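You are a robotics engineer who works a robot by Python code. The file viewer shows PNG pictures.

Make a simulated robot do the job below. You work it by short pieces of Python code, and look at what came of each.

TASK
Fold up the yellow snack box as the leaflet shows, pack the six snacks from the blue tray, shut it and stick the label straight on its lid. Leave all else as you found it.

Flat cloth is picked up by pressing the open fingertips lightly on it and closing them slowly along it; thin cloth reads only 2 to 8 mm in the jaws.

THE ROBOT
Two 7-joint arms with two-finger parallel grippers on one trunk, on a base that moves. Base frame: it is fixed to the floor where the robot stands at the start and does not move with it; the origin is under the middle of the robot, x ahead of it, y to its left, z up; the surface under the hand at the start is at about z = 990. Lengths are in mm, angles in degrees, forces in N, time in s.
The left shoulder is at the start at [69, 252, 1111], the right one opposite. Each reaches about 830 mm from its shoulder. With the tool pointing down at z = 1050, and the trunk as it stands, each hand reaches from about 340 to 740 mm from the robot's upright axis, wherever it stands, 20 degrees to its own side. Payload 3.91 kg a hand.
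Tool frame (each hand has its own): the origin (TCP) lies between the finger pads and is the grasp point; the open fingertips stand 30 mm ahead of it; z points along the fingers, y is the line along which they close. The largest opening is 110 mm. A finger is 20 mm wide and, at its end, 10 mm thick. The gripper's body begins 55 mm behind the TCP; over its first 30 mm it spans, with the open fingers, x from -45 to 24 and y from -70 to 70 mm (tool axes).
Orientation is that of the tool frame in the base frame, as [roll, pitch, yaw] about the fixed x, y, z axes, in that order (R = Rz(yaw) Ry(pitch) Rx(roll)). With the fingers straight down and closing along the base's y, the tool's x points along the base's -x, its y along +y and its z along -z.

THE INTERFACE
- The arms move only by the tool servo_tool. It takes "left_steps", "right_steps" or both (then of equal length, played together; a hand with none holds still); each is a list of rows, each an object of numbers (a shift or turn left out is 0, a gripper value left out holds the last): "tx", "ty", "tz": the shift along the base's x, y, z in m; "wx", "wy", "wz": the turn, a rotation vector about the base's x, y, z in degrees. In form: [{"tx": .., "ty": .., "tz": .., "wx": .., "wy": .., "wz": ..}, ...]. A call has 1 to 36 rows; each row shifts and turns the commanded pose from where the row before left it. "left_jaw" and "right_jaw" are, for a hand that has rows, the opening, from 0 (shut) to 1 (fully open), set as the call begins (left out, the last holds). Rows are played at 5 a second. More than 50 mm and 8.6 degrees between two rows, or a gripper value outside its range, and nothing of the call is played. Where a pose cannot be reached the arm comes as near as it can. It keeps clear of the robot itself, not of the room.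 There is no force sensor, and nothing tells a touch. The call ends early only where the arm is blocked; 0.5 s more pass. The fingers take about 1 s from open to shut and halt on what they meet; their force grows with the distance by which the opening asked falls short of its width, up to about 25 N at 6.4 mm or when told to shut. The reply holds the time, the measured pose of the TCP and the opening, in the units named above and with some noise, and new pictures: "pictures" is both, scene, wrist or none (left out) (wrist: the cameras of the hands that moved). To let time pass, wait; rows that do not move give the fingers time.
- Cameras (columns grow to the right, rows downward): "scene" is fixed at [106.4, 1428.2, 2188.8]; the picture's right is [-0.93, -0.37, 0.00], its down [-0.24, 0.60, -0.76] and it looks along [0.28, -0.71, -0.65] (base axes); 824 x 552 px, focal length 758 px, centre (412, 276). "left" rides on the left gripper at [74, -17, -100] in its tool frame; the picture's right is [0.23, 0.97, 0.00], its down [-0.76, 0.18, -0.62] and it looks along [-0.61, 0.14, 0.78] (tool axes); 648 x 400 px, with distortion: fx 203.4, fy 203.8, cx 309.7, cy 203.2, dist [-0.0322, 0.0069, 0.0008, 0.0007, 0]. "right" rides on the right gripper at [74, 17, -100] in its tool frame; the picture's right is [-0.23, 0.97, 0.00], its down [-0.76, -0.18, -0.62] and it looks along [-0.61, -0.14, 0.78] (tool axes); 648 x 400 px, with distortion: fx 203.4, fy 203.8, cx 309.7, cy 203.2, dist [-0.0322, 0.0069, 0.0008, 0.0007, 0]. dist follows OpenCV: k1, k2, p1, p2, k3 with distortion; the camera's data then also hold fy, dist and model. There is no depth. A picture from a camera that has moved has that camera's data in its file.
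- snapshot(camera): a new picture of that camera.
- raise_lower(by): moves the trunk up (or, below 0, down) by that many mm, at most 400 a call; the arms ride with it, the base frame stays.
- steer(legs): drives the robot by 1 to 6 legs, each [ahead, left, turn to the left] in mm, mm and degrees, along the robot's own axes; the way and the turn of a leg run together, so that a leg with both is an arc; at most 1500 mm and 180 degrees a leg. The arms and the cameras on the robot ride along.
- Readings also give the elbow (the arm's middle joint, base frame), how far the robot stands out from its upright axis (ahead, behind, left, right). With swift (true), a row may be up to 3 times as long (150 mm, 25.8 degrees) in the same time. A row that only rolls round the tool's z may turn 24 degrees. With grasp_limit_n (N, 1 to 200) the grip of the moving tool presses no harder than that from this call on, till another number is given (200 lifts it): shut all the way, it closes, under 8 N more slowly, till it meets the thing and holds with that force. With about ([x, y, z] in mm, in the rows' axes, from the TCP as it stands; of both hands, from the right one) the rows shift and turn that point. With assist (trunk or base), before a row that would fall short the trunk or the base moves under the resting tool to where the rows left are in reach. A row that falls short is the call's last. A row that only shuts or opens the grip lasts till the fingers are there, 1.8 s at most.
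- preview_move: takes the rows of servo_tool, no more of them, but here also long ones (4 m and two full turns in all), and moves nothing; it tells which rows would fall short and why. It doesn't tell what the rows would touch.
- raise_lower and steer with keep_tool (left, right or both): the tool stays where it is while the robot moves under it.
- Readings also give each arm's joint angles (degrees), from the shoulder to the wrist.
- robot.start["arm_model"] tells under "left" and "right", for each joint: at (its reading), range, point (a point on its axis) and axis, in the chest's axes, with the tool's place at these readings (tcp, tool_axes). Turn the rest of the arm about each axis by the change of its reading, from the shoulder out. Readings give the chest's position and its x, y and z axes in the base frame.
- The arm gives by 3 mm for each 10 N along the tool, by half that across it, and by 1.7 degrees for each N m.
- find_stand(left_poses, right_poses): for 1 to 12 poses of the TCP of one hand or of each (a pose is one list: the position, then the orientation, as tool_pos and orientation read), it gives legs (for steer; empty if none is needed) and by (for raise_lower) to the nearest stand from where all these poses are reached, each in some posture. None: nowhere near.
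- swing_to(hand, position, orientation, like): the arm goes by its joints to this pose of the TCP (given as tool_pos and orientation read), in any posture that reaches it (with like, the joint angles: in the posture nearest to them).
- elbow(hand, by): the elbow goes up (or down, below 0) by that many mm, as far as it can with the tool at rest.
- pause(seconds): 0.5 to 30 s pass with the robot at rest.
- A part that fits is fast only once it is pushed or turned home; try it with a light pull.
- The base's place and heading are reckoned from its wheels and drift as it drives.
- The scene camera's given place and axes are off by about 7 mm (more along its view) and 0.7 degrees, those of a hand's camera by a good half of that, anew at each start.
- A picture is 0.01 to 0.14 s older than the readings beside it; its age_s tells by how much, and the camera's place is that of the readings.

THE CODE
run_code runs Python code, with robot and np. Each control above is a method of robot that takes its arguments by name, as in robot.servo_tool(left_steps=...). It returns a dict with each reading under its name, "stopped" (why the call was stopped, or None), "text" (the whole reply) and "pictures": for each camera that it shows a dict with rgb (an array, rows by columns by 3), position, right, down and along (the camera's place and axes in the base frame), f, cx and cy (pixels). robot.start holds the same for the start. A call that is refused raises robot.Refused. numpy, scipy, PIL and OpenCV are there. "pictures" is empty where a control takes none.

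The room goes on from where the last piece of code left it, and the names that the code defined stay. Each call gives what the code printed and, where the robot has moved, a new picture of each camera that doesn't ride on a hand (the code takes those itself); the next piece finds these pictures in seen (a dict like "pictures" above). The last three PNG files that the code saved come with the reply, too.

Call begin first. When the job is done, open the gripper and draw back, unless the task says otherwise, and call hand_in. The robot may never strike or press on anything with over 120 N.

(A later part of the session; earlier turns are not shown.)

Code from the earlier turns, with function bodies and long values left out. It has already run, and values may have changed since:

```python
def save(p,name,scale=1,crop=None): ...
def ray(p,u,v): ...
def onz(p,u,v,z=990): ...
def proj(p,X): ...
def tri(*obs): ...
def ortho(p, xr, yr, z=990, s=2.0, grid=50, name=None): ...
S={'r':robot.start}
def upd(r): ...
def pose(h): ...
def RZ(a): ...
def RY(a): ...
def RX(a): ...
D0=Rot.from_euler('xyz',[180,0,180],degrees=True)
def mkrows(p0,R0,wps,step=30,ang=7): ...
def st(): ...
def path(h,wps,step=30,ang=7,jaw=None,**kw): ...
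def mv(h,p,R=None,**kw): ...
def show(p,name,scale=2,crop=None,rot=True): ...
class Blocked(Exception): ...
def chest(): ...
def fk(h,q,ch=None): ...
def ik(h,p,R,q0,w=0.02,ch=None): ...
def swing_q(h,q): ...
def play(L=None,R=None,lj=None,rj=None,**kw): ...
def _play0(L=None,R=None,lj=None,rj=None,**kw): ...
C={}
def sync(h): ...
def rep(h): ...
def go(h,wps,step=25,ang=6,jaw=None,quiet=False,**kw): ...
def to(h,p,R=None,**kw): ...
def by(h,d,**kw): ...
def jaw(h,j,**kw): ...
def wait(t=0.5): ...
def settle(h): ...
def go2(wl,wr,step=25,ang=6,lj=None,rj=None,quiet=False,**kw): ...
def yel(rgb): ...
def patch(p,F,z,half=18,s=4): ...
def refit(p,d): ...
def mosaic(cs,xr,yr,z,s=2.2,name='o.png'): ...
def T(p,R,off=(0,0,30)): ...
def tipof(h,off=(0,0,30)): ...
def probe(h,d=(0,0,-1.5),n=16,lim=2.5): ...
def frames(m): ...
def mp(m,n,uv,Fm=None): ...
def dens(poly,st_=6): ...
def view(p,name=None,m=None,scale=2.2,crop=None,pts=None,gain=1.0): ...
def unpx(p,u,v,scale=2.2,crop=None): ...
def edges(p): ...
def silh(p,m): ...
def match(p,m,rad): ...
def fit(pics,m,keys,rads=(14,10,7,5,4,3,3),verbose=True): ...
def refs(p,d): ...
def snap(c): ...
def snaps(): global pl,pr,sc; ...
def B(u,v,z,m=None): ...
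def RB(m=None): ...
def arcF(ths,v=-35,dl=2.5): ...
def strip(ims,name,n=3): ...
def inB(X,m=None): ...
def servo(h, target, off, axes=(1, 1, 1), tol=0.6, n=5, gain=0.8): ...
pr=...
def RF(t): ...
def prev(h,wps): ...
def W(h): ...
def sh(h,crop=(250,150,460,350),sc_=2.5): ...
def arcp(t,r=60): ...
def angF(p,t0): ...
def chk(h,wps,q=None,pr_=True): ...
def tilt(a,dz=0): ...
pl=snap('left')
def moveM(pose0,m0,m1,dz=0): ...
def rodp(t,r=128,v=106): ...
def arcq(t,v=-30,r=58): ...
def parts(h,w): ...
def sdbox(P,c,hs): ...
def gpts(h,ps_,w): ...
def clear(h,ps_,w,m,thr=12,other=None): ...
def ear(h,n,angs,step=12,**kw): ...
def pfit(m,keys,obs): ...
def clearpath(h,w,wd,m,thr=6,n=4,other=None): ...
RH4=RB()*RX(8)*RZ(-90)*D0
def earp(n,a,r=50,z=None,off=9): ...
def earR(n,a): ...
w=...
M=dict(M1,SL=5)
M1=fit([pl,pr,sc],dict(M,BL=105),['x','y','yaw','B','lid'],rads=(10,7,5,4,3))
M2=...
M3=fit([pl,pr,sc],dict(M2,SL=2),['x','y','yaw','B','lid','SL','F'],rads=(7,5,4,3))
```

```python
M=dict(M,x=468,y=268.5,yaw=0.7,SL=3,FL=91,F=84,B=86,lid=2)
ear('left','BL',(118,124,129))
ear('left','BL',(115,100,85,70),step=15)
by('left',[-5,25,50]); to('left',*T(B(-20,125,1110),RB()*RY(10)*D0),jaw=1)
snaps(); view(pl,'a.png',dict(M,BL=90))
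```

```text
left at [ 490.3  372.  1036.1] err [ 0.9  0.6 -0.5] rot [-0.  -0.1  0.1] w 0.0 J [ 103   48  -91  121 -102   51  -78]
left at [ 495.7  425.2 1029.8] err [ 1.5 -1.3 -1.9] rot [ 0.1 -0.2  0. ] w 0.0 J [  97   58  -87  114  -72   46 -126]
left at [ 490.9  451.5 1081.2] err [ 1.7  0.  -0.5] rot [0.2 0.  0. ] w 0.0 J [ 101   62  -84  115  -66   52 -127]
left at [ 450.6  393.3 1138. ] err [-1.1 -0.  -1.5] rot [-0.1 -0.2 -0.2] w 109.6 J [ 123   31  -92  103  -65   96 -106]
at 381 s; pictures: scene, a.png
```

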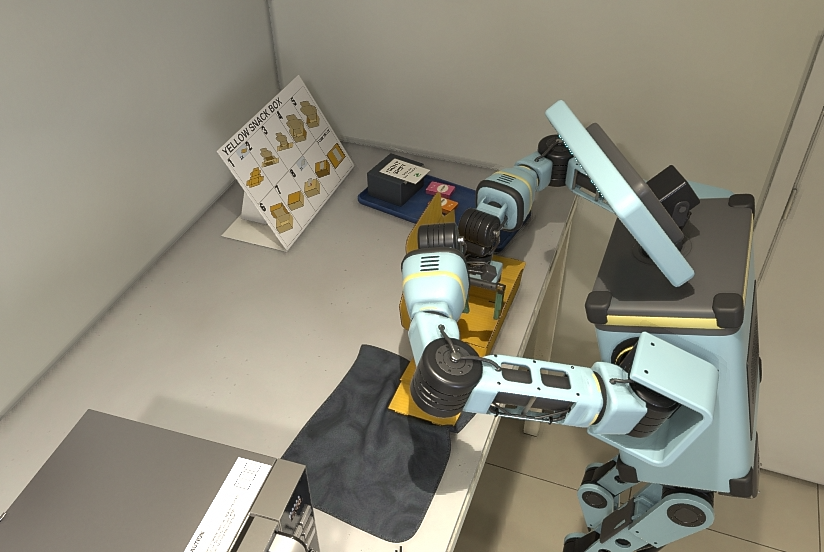

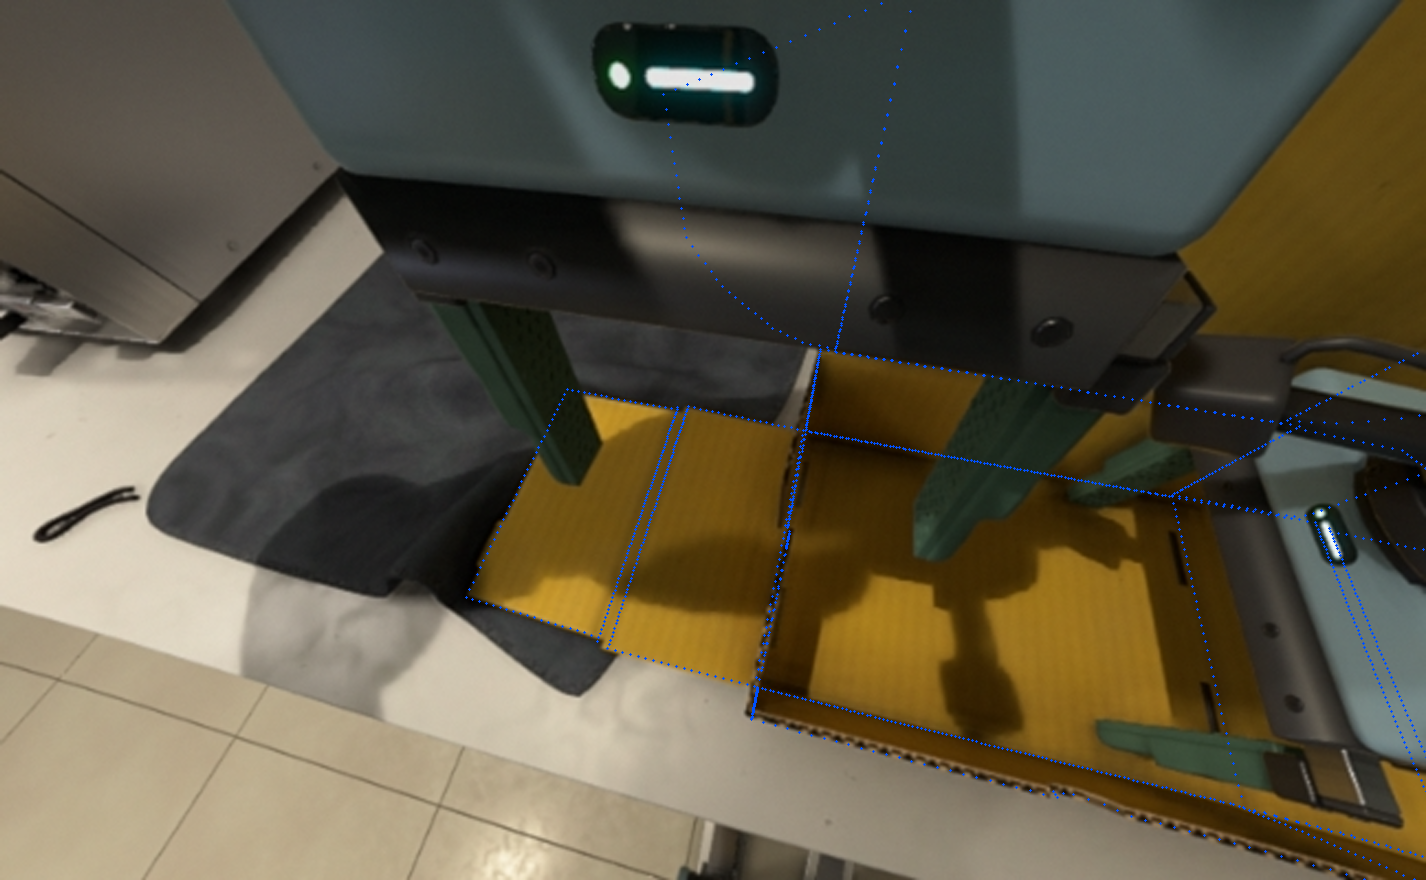

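```python
M=dict(M,BL=86,SL=1)
_clear0=clear
def clear(h,ps_,w,m,thr=12,other=None):
    o=_clear0(h,ps_,w,m,thr,other); G=gpts(h,ps_,w); k=(G[:,0]>440)&(G[:,1]<-15-0.17*(G[:,0]-470))
    if k.any() and G[k,2].min()-1016<thr: o.append('tray %.0f'%(G[k,2].min()-1016))
    return o
to('left',*T(B(-30,230,1130),RB()*D0))
by('right',[0,0,30],step=10); sync('right'); jaw('right',0.5)
go('right',[T(B(-15,-100,1100),RH4),T(B(-100,-165,1110),earR('FR',0))],jaw=0)
LH4=RB()*RX(-8)*RZ(90)*D0
w=[T(B(-15,200,1110),LH4),T(B(-5,50,1100),LH4),T(B(0,50,1020),LH4)]
clearpath('left',w,110,M,thr=1); 
print(clear('left',T(B(0,50,994),LH4),110,M,other=('right',T(earp('FR',135),earR('FR',135)),0)))
print(clear('left',T(B(0,50,994),LH4),110,M,other=('right',T(earp('BR',135),earR('BR',135)),0)))
for n in('FR','BR'):
    for a in(-15,0,30,60,90,135): print(n,a,clear('right',T(earp(n,a),earR(n,a)),0,dict(M,**{'FR':90,n:max(a,0)}),8))
```

```text
left at [ 436.6  496.7 1158.6] err [ 1.4 -1.4 -1.4] rot [-0.   0.1 -0.2] w 109.6 J [ 127   50  -90  117  -71   98 -111]
right at [ 469.9  205.4 1045.4] err [-0.4  1.7 -1.8] rot [-0.3 -0.2  0.2] w 110.1 J [111  31 -92 108 -85  81 -14]
right at [ 363.8  100.1 1139.6] err [ 1.  -2.1  0.5] rot [ 0.1  0.1 -0.1] w 0.0 J [121  50 -79 140 -82  96 -90]
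['f+tip/base 0', 'f-tip/base 0', 'f+tip/F 10', 'f+/F 5', 'f-tip/B 10', 'f-/B 4', 'body/B 12', 'f-/lid 7', 'body/lid 11', 'bump/FL 6', 'bump/BL 9', 'cam/OTHER 8', 'table 2']
['f+tip/base 0', 'f-tip/base 0', 'f+tip/F 10', 'f+/F 5', 'f-tip/B 10', 'f-/B 4', 'body/B 12', 'f-/lid 7', 'body/lid 11', 'bump/FL 6', 'bump/BL 9', 'table 2']
FR -15 []
FR 0 ['f+tip/FR -2', 'f+/FR 1', 'f-tip/FR -2', 'f-/FR 1']
FR 30 ['f+tip/FR -2', 'f+/FR -3', 'f-tip/FR 2', 'f-/FR 4']
FR 60 ['f+tip/FR -3', 'f+/FR -3', 'f-tip/FR 4', 'f-/FR 8']
FR 90 ['f+tip/FR 0', 'f+/FR -2']
FR 135 ['f+tip/FR -0', 'f+/FR 1', 'f-tip/FR 4']
BR -15 []
BR 0 ['f+tip/BR -1', 'f+/BR 2', 'f-tip/BR -2', 'f-/BR 2']
BR 30 ['f+tip/BR -1', 'f+/BR 6', 'f-tip/BR 2']
BR 60 ['f+tip/BR 2', 'f-tip/BR 5']
BR 90 ['f+tip/BR 3', 'f-tip/BR 7']
BR 135 ['f+tip/BR 1', 'f-tip/BR 8']
at 390 s; pictures: scene
```

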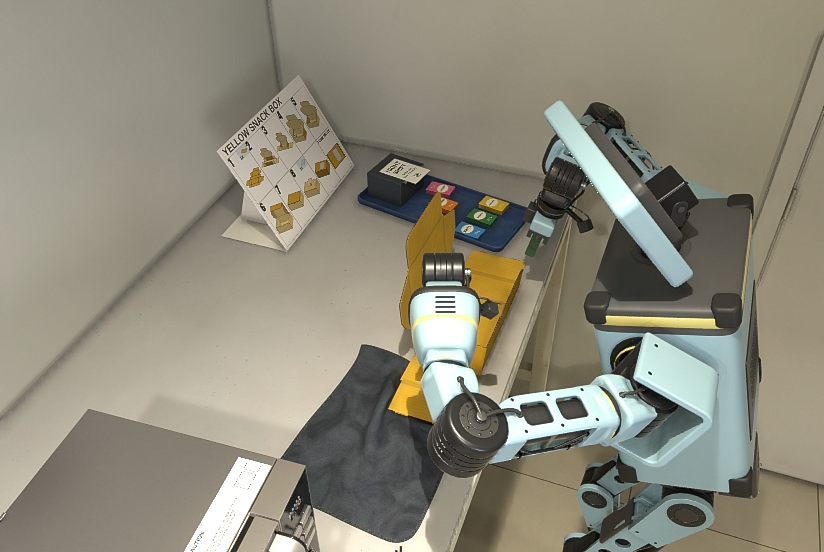

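```python
_earR=earR
def earR(n,a):
    sv=1 if n[1]=='L' else -1
    if n[0]=='F': return RB()*RX(-sv*np.interp(a,[0,45,90,140],[3,20,25,22]))*RY(np.interp(a,[0,60,140],[-10,-8,3]))*D0
    return _earR(n,a)
for a in(-15,0,30,60,90,135): print(a,clear('right',T(earp('FR',a),earR('FR',a)),0,dict(M,FR=max(a,0)),8,other=('left',T(B(0,50,994),LH4),110)))
chk('right',[T(earp('FR',a),earR('FR',a)) for a in (-15,30,90)])
go('left',[T(B(-15,200,1110),LH4),T(B(-3,50,1100),LH4)])
snaps(); M1=fit([pl,pr,sc],M,['x','y','yaw','B','lid','F'],rads=(7,5,4,3)); view(pl,'a.png',M1); view(pr,'b.png',M1)
```

```text
-15 []
0 ['f+tip/FR -2', 'f+/FR -1', 'f-tip/FR -2', 'f-/FR -1']
30 ['f+tip/FR -2', 'f+/FR -1', 'f-tip/FR 2', 'f-/FR 4']
60 ['f+tip/FR -2', 'f+/FR -1', 'f-tip/FR 4']
90 ['f+tip/FR 1', 'f+/FR 3']
135 ['f+tip/FR 0', 'f+/FR 3', 'f-tip/FR 5']
[108  51 -89 142 -98  88 -90] err 0.0 elbow [ 309. -208. 1220.] wrist [ 335.   99. 1225.]
[ 104   58  -86  135  -95   76 -103] err 0.0 elbow [ 277. -236. 1208.] wrist [ 378.   55. 1220.]
[ 101   54  -83  124  -87   69 -111] err 0.0 elbow [ 295. -221. 1194.] wrist [ 431.   56. 1211.]
left at [ 466.5  322.1 1126.3] err [ 2.2 -0.5 -3.4] rot [ 0.1 -0.1 -0.1] w 109.6 J [130  24 -99 104 -69  78 -12]
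{'x': 467.7, 'y': 266.7, 'yaw': 0.5, 'z': 993, 'F': 85.5, 'B': 85.7, 'lid': 0.2, 'WL': 7.3, 'pitch': 0, 'roll': 0, 'SL': 1, 'FL': 91, 'FR': 0, 'BL': 86, 'BR': 0} res 0.46 {'F': 159, 'FL': 11, 'BL': 44, 'SL': 58, 'base': 106, 'IL': 105, 'SR': 54, 'PR': 4, 'IR': 139, 'B': 16, 'lid': 4, 'tuck': 97, 'PL': 4, 'WL': 63, 'FR': 36, 'WR': 4}
at 395 s; pictures: scene, a.png, b.png
```

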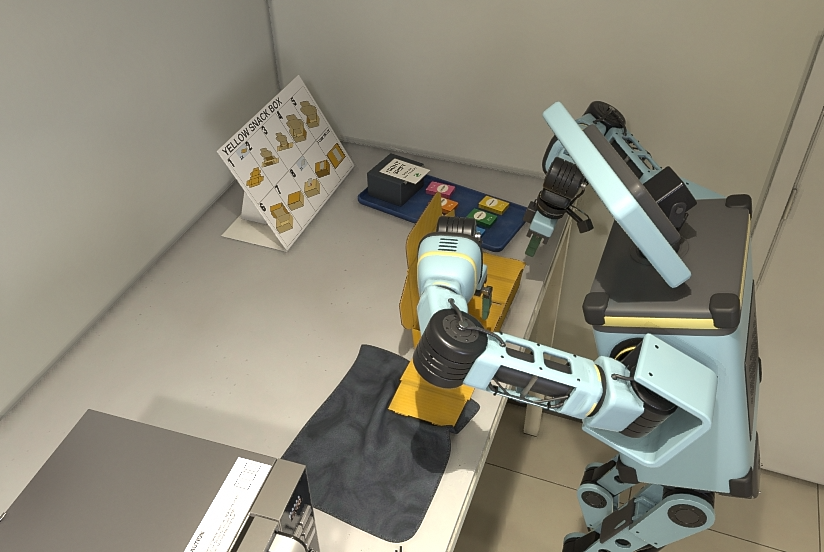

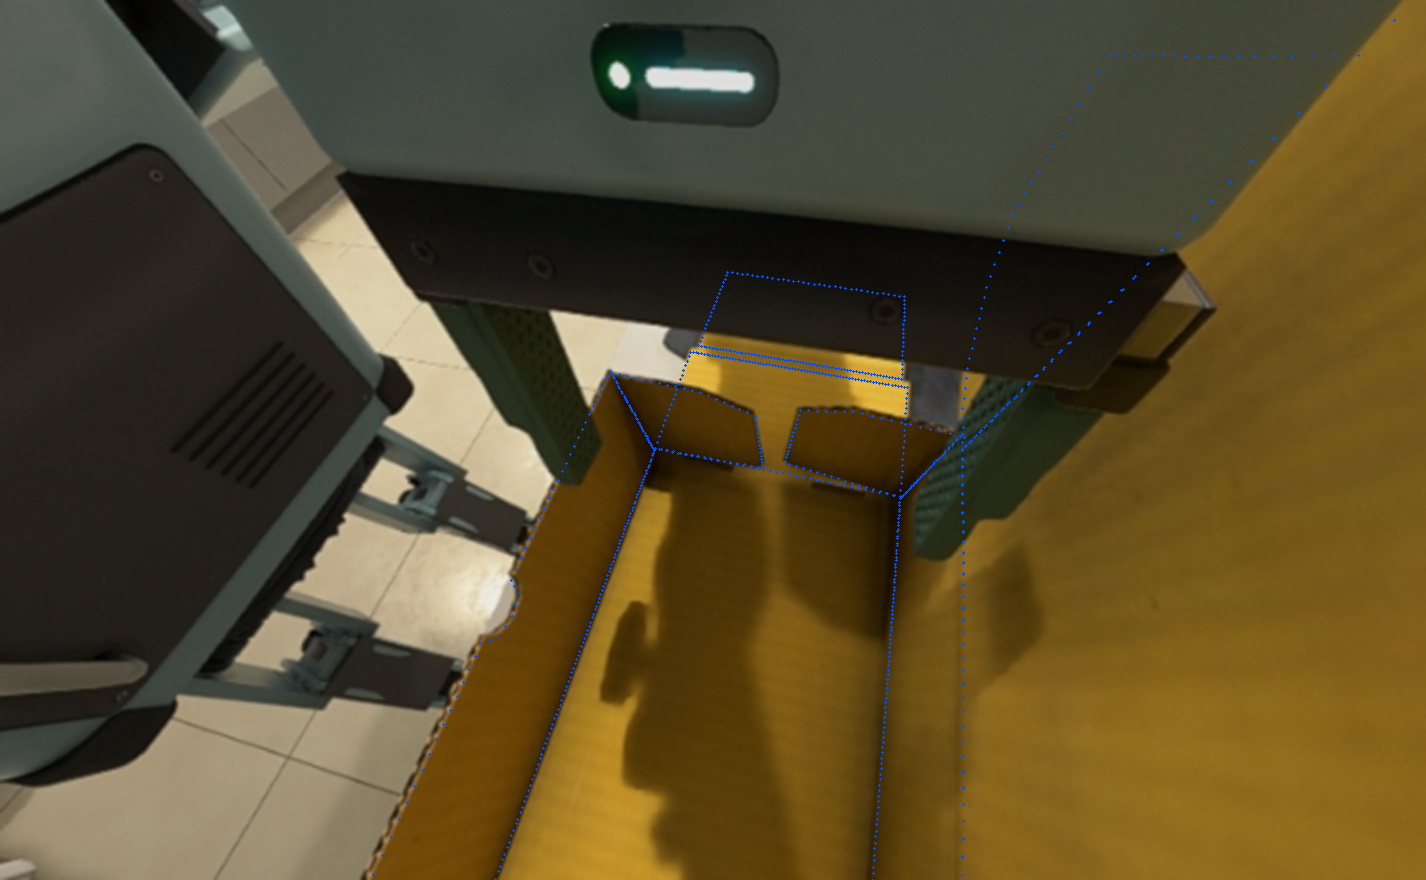

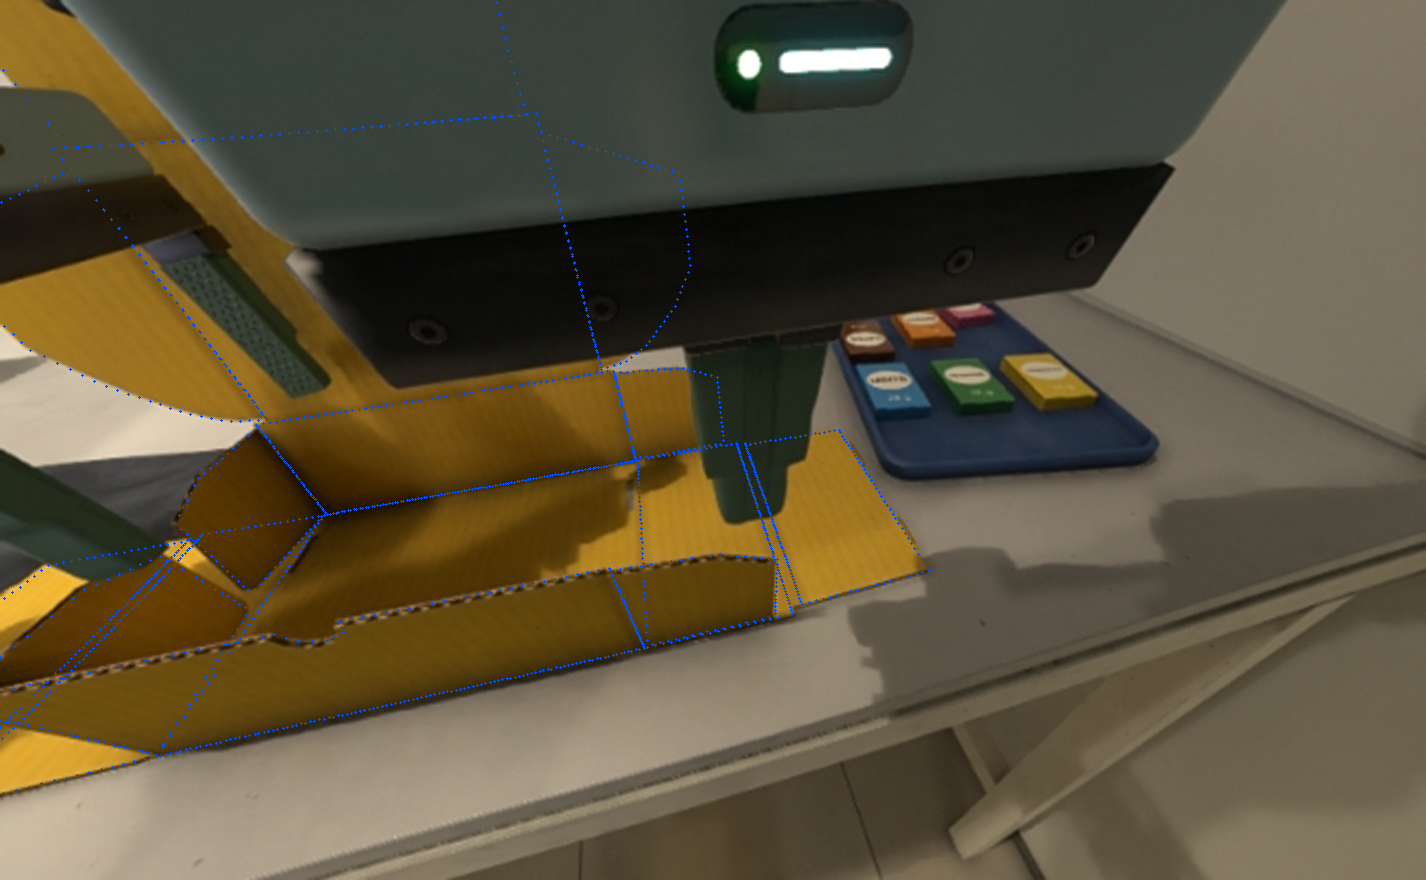

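```python
M=dict(M1)
to('left',*T(B(-2,50,1006),LH4),step=18); servo('left',B(-2,50,1006),(0,0,30),tol=0.8); to('left',*T(B(-2,50,988),LH4),step=6)
go('right',[T(earp('FR',-15)+[0,0,60],earR('FR',-15)),T(earp('FR',-15),earR('FR',-15))]); servo('right',earp('FR',-15),(0,0,30),tol=1)
ear('right','FR',(0,15,30,45,60,75,90,105,118,126,132))
snaps(); view(pr,'a.png',dict(M,FR=133))
ear('right','FR',(115,100,85,70),step=15); by('right',[0,-10,90])
to('right',*T(B(-30,-135,1110),RB()*RX(10)*D0))
snaps(); view(pr,'b.png',dict(M,FR=90))
```

```text
left at [ 466.4  319.9 1032.5] err [ 1.2 -0.9 -3.2] rot [ 0.  -0.1 -0.1] w 109.6 J [ 121   24 -105  107  -79   70   -9]
servo left [-0.6  0.5  0.3]
left at [ 465.7  320.  1024. ] err [ 0.5 -0.8  6.3] rot [ 0.  -0.1 -0.1] w 109.5 J [ 120   24 -105  107  -80   69   -9]
right at [ 368.4  104.5 1040.4] err [ 1.3 -3.3  1.9] rot [-0.2 -0.3 -0.3] w 0.0 J [108  51 -89 141 -98  88 -90]
servo left [ 1.2 -0.2  0.5]
right at [ 437.7  171.9 1040.9] err [0.1 0.7 0.3] rot [-0.1  0.1  0.1] w 0.0 J [ 103   46  -85  119  -83   73 -109]
right at [ 433.8  117.5 1037.4] err [-0.5 -1.3 -1.1] rot [ 0.1  0.2 -0.2] w 0.0 J [ 102   57  -84  128  -90   69 -109]
right at [ 432.4  109.8 1128.5] err [-1.9  1.  -0. ] rot [-0.   0.3 -0.1] w 0.0 J [ 111   57  -77  125  -77   78 -110]
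right at [ 438.5  127.1 1139.7] err [-0.3  0.9  0.2] rot [-0.3  0.1 -0.3] w 0.0 J [ 117   45  -81  117  -74   91 -106]
at 411 s; pictures: scene, a.png, b.png
```

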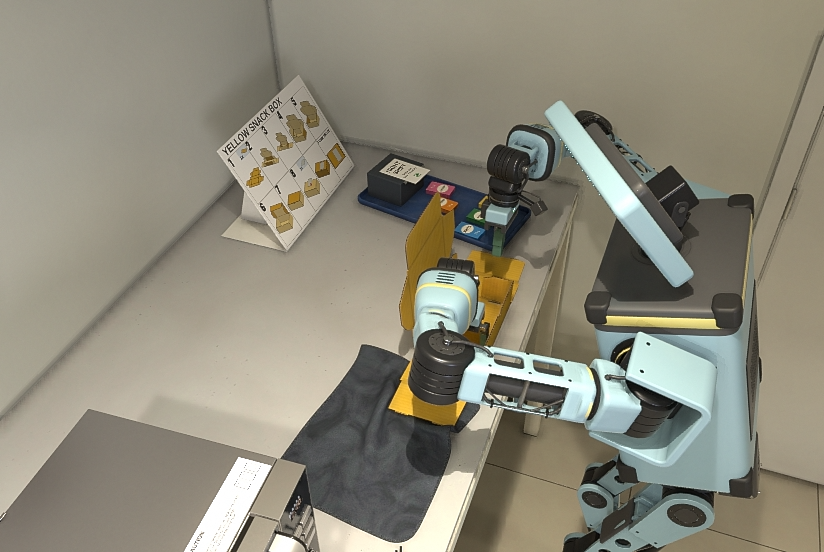

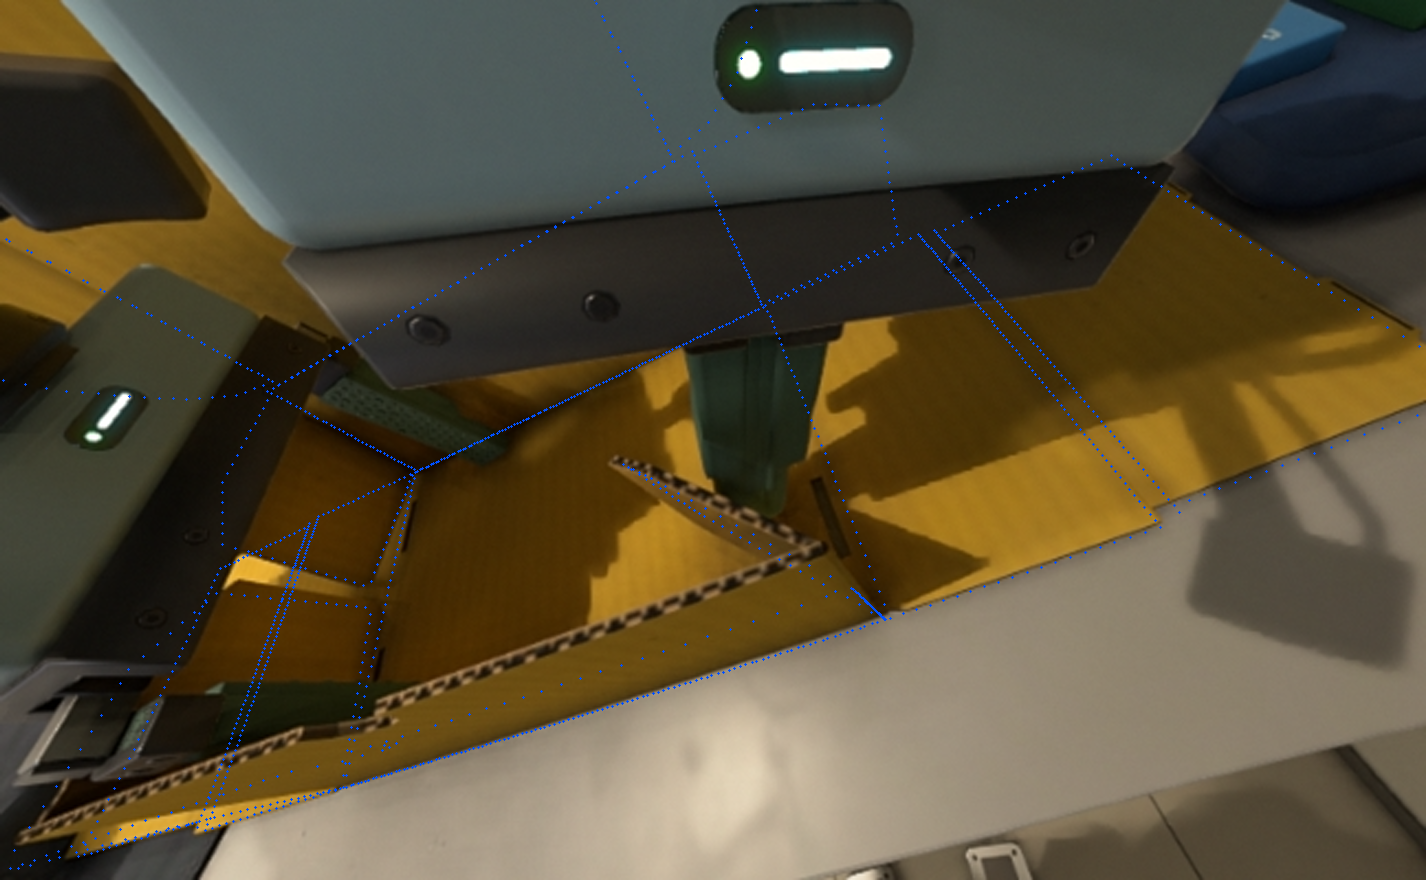

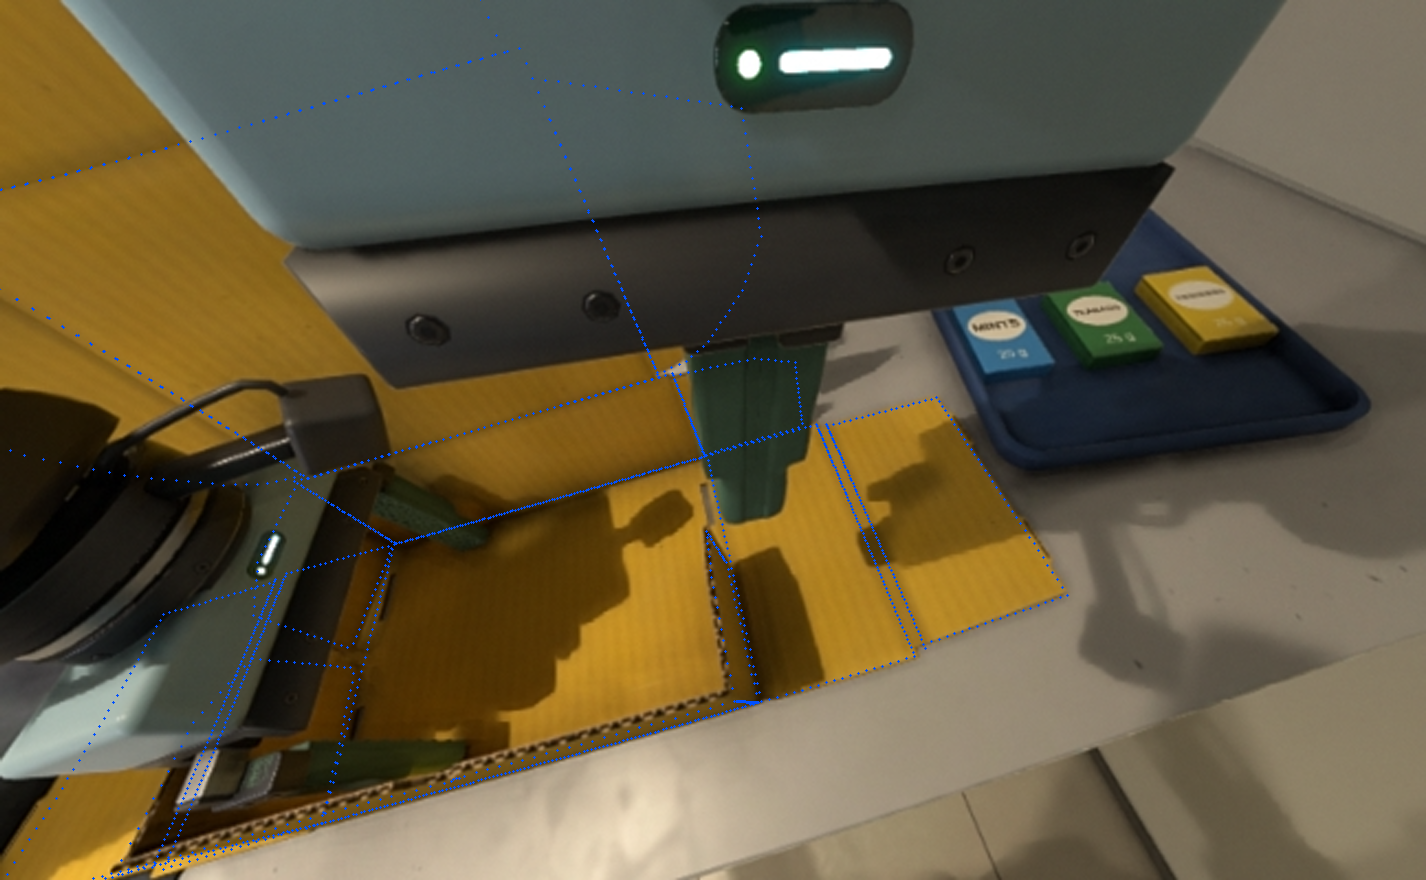

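```python
M['FR']=90
w=[T(B(-20,-225,1110),RB()*RX(20)*D0),T(B(60,-235,1085),earR('BR',-15)),T(B(102,-205,1050),earR('BR',-15)),T(earp('BR',-15),earR('BR',-15))]
clearpath('right',w,0,M); chk('right',w+[T(earp('BR',a),earR('BR',a)) for a in (45,90,135)])
```

```text
[ 112   63  -78  115  -69   88 -126] err 0.0 elbow [ 248. -253. 1237.] wrist [ 450.  -34. 1317.]
[  98   56  -75   82  -47   87 -150] err 0.0 elbow [ 281. -230. 1191.] wrist [ 572. -131. 1226.]
[  97   47  -76   72  -49   86 -154] err 0.0 elbow [ 319. -193. 1177.] wrist [ 613. -101. 1191.]
[  93   44  -78   76  -51   78 -152] err 0.0 elbow [ 327. -180. 1158.] wrist [ 608.  -52. 1150.]
[  90   57  -78  101  -58   61 -145] err 0.0 elbow [ 271. -233. 1162.] wrist [ 520.  -50. 1156.]
[  94   60  -83  118  -81   49 -115] err 0.0 elbow [ 264. -241. 1176.] wrist [ 456.    1. 1171.]
[ 99  51 -86 120 -99  55 -84] err 0.0 elbow [ 305. -209. 1186.] wrist [ 443.   67. 1189.]
at 411 s; pictures: none, as the robot has not moved
```

```python
go('right',w); servo('right',earp('BR',-15),(0,0,30),tol=1); print(S['r']['right_elbow'])
ear('right','BR',(0,15,30,45,60)); pr=snap('right'); view(pr,'a.png',dict(M,BR=60))
ear('right','BR',(75,90,105,118,126,132))
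ear('right','BR',(115,100,85,70),step=15); by('right',[-5,-25,55])
to('right',*T(B(-25,-150,1110),RB()*RX(12)*RY(8)*D0),jaw=0)
snaps(); view(pr,'b.png',dict(M,BR=90)); view(sc,'c.png',dict(M,BR=90),3,(200,150,600,500))
```

```text
right at [ 571.5   89.2 1028.1] err [ 0.2  0.5 -0.2] rot [-0.1  0.3 -0. ] w 0.0 J [  93   44  -78   76  -52   78 -152]
servo left [-0.2 -0.5  0.2]
[328.0, -178.7, 1157.4]
right at [ 503.4  103.  1031. ] err [-0.1  1.6  0.1] rot [ 0.   0.3 -0.3] w 0.0 J [  91   60  -79  107  -63   55 -141]
right at [ 492.6  166.5 1037.3] err [ 0.3 -0.3  0.5] rot [-0.4  0.2 -0.3] w 0.0 J [101  51 -88 120 -98  53 -84]
right at [ 496.5  108.9 1032.4] err [-0.5 -0.4  0.7] rot [-0.3  0.3 -0.1] w 0.0 J [  93   60  -82  111  -68   51 -133]
right at [ 492.8   85.1 1088.7] err [0.8 0.8 2. ] rot [-0.4  0.2  0. ] w 0.0 J [  97   64  -78  112  -63   58 -133]
right at [ 447.   110.8 1140. ] err [-1.1  0.5  0.9] rot [-0.2  0.4 -0.1] w 0.0 J [ 117   46  -84  110  -66   93 -115]
at 424 s; pictures: scene, a.png, b.png, c.png
```

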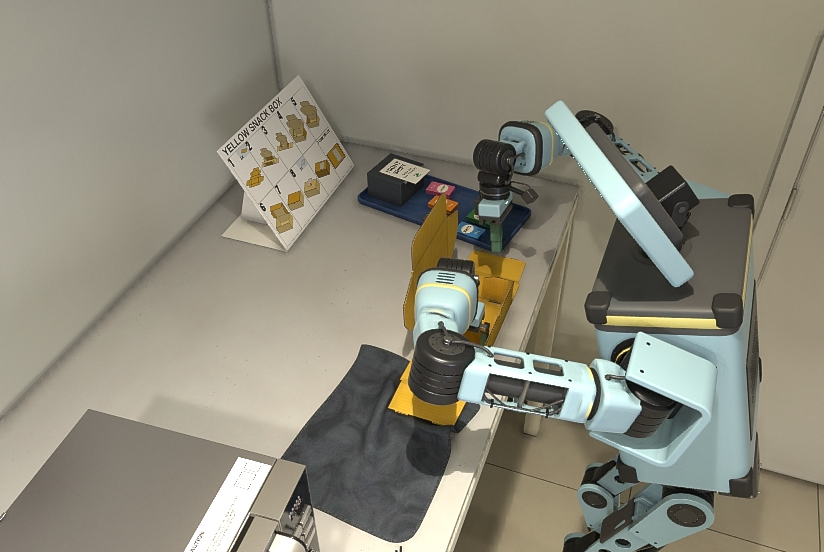

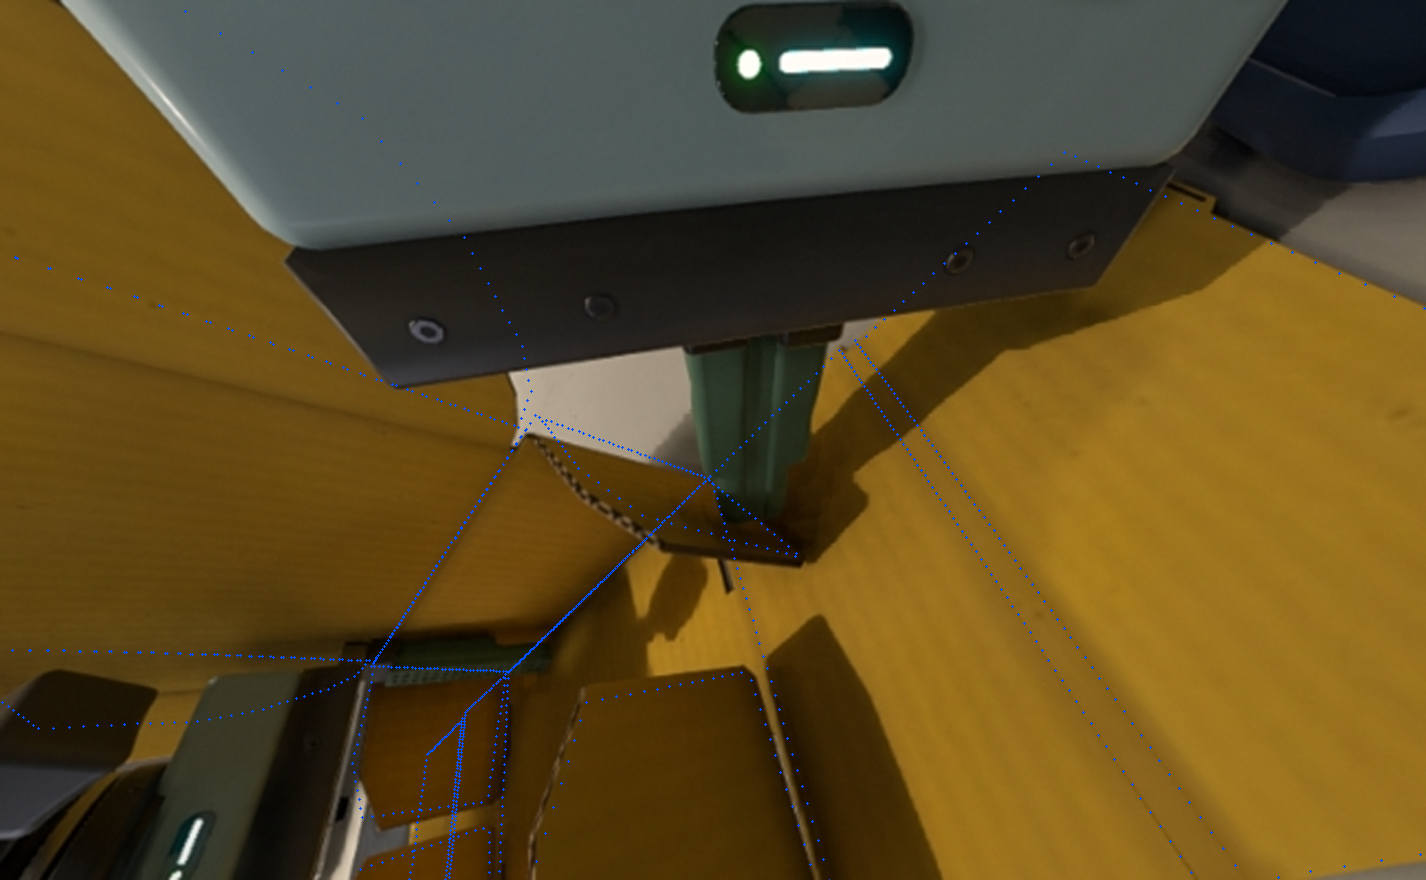

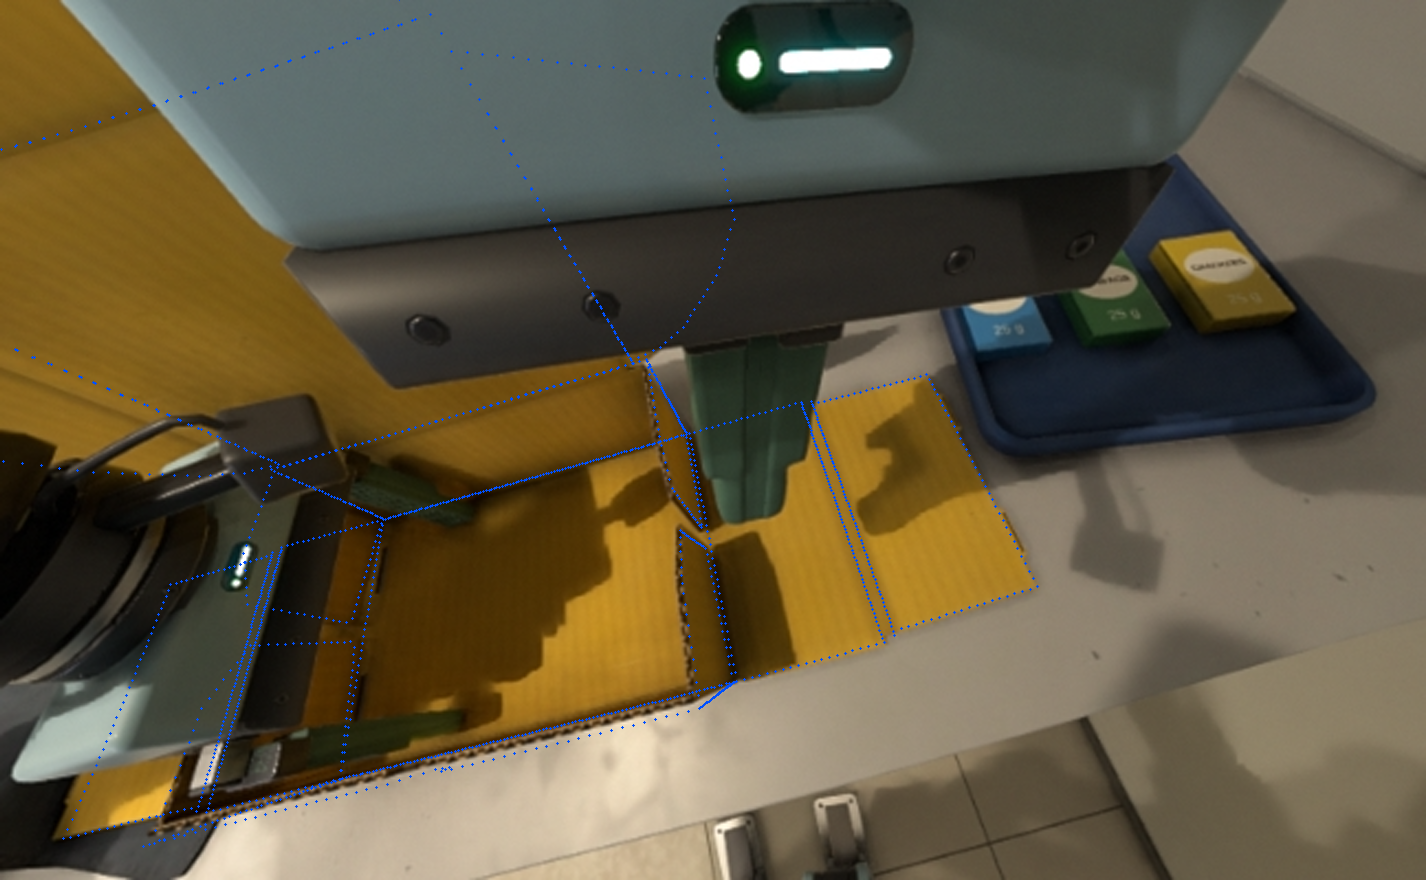

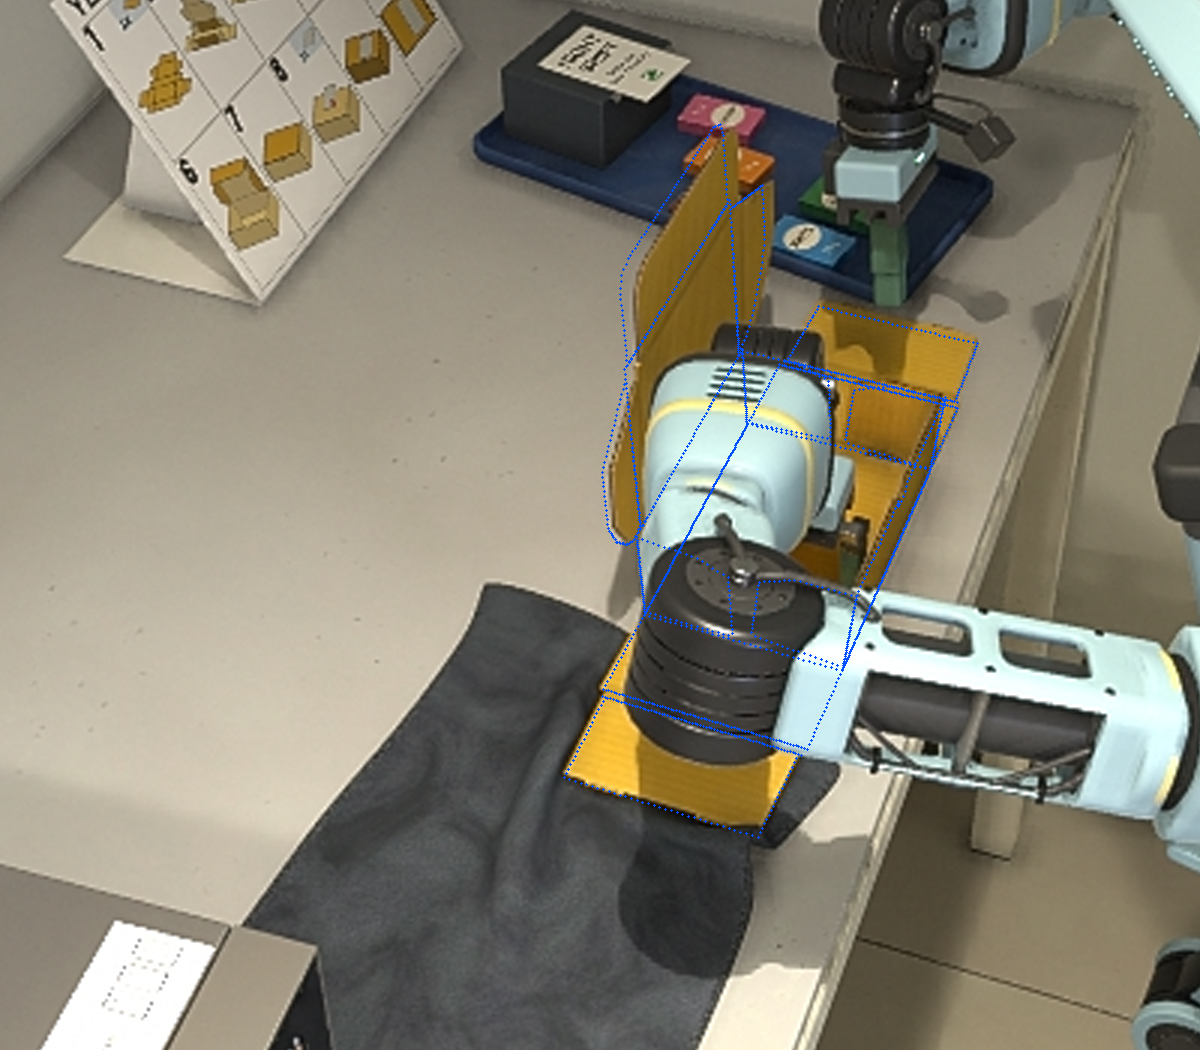

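```python
M.update(BR=90,F=88,B=88,lid=0)
def RS(t,sv=-1): return RB()*RX(-sv*t)*D0
u0=-12; PO=(0,-45,30)
to('right',*T(B(u0,-280,1060),RS(5),PO),jaw=90/110); to('right',*T(B(u0,-280,1002),RS(5),PO)); servo('right',B(u0,-280,1002),PO,tol=0.8)
pr=snap('right'); view(pr,'a.png',M,4,(280,130,560,330))
```

```text
right at [ 458.3   26.9 1093.9] err [ 0.8 -1.9  0.1] rot [-0.  -0.  -0.3] w 89.5 J [ 115   58  -88  116  -79   92 -121]
right at [ 456.5   30.3 1035.2] err [-1.   1.5 -0.6] rot [-0.  -0.  -0.3] w 89.5 J [ 111   58  -92  118  -85   86 -121]
servo left [-0.8  0.3 -0.8]
at 429 s; pictures: scene, a.png
```

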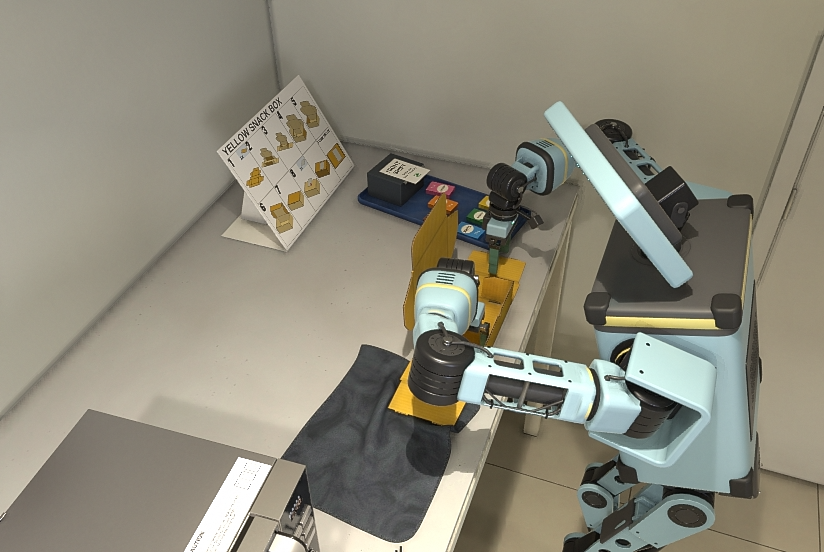

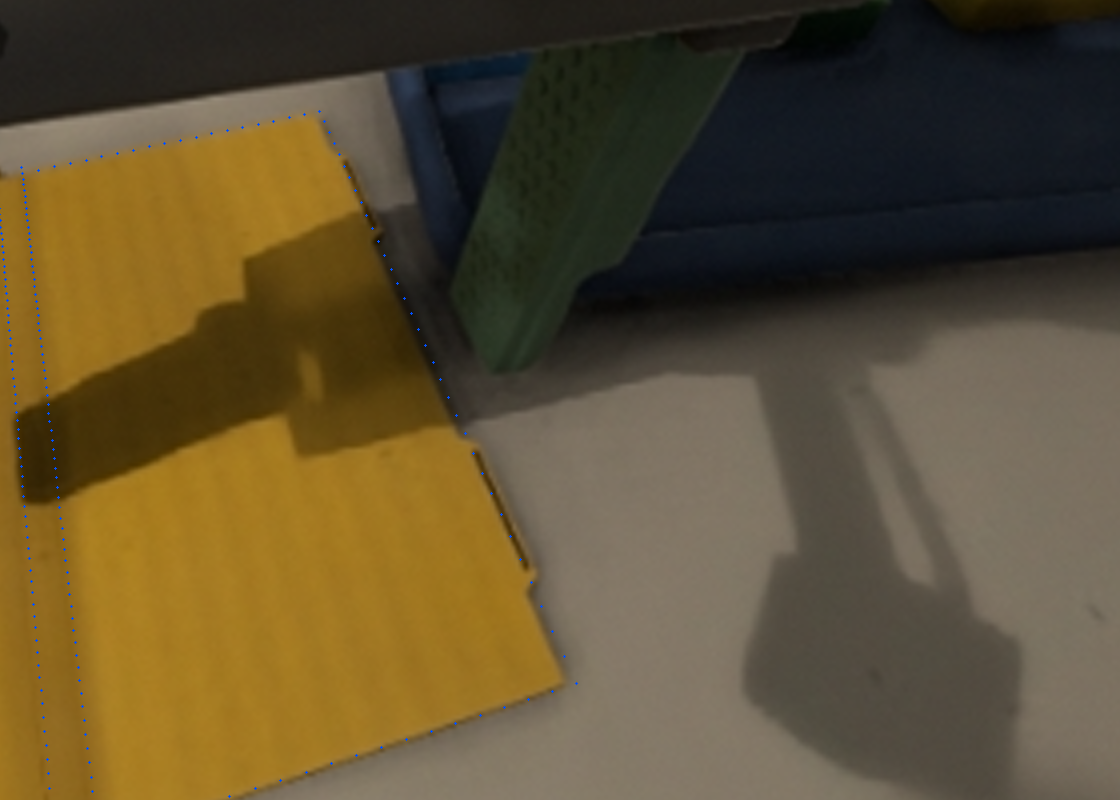

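```python
def padp(h,sg): return tipof(h,(0,sg*W(h)/2,30))
to('right',*T(B(u0,-278,992),RS(5),PO),step=5); servo('right',B(u0,-278,991.7),PO,axes=(0,0,1),tol=0.4)
jaw('right',0,grasp_limit_n=5); print(inB(padp('right',-1)),W('right'))
by('right',[0,0,-1.5],quiet=True); print(inB(padp('right',-1)),W('right'))
ims=[]; sh('right',(250,130,500,330))
p0=C['right'][0].copy()
for ths in ((2,4.5,7),(10,13,16),(20,24,28)):
    go('right',[(p0+RB().apply([0,162*(1-np.cos(np.radians(t)))*0.8,162*np.sin(np.radians(t))]),RS(5)) for t in ths],step=12,quiet=True)
    print(inB(padp('right',-1)),W('right')); sh('right',(250,130,500,330))
    if W('right')<68: break
strip(ims,'a.png',2)
```

```text
right at [ 458.3   28.6 1028. ] err [ 0.8 -2.2  2.2] rot [-0.4  0.2 -0.8] w 89.0 J [ 110   58  -92  117  -86   85 -121]
servo left [ 0.   0.  -0.2]
[ -11.8 -239.9  995.5] 11.7
[ -10.2 -235.5  995.7] 0.2
[ -11.2 -233.2 1014.7] 0.2
at 438 s; pictures: scene, a.png
```

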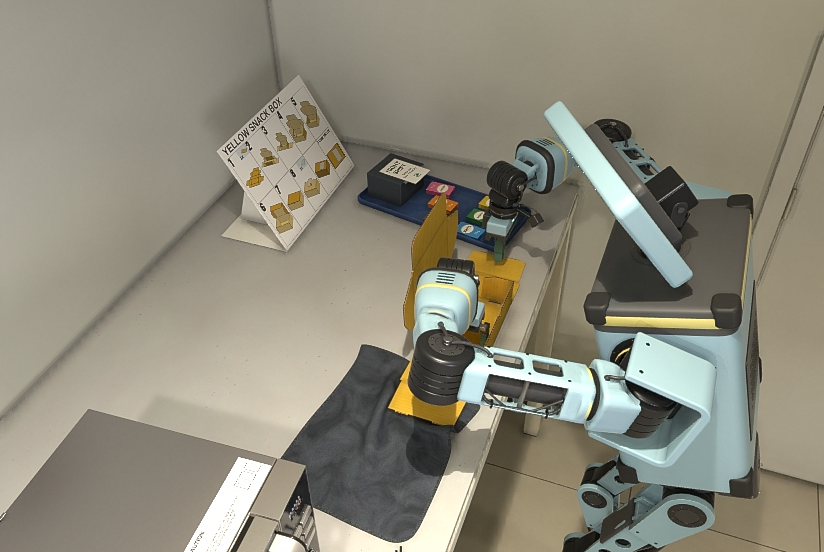

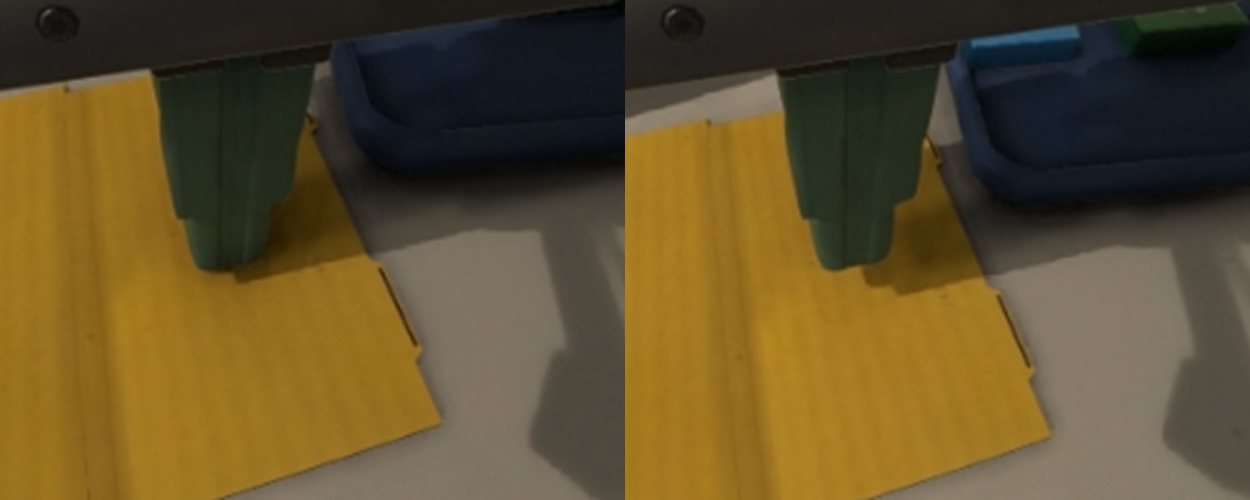

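```python
PO=(0,-55,30)
jaw('right',1,grasp_limit_n=200)
to('right',*T(B(u0,-277,1005),RS(3),PO)); servo('right',B(u0,-277,1005),PO,tol=0.8)
to('right',*T(B(u0,-277,993),RS(3),PO),step=5)
e0=(C['right'][0]-pose('right')[0])[2]
for i in range(6):
    by('right',[0,0,-1],quiet=True); z=padp('right',-1); print(inB(z),inB(padp('right',1)))
    if z[2]<991.2: break
ims=[]; sh('right',(250,130,500,330))
jaw('right',0,grasp_limit_n=5); print(inB(padp('right',-1)),W('right')); sh('right',(250,130,500,330)); strip(ims,'a.png',2)
```

```text
right at [ 459.3   39.8 1039. ] err [ 1.9 -3.1  1.2] rot [-0.7 -0.1 -0.6] w 109.7 J [ 111   55  -91  117  -87   88 -118]
servo left [ 4.1 -6.8  6.6]
right at [ 456.9   47.7 1023.5] err [-0.5  4.8 -2.3] rot [-0.2 -0.1 -0.2] w 109.6 J [ 109   54  -93  118  -88   86 -117]
[ -12.5 -272.2  990.8] [ -12.4 -162.6  995.4]
[ -12.5 -272.3  989.9] 101.7
at 449 s; pictures: scene, a.png
```

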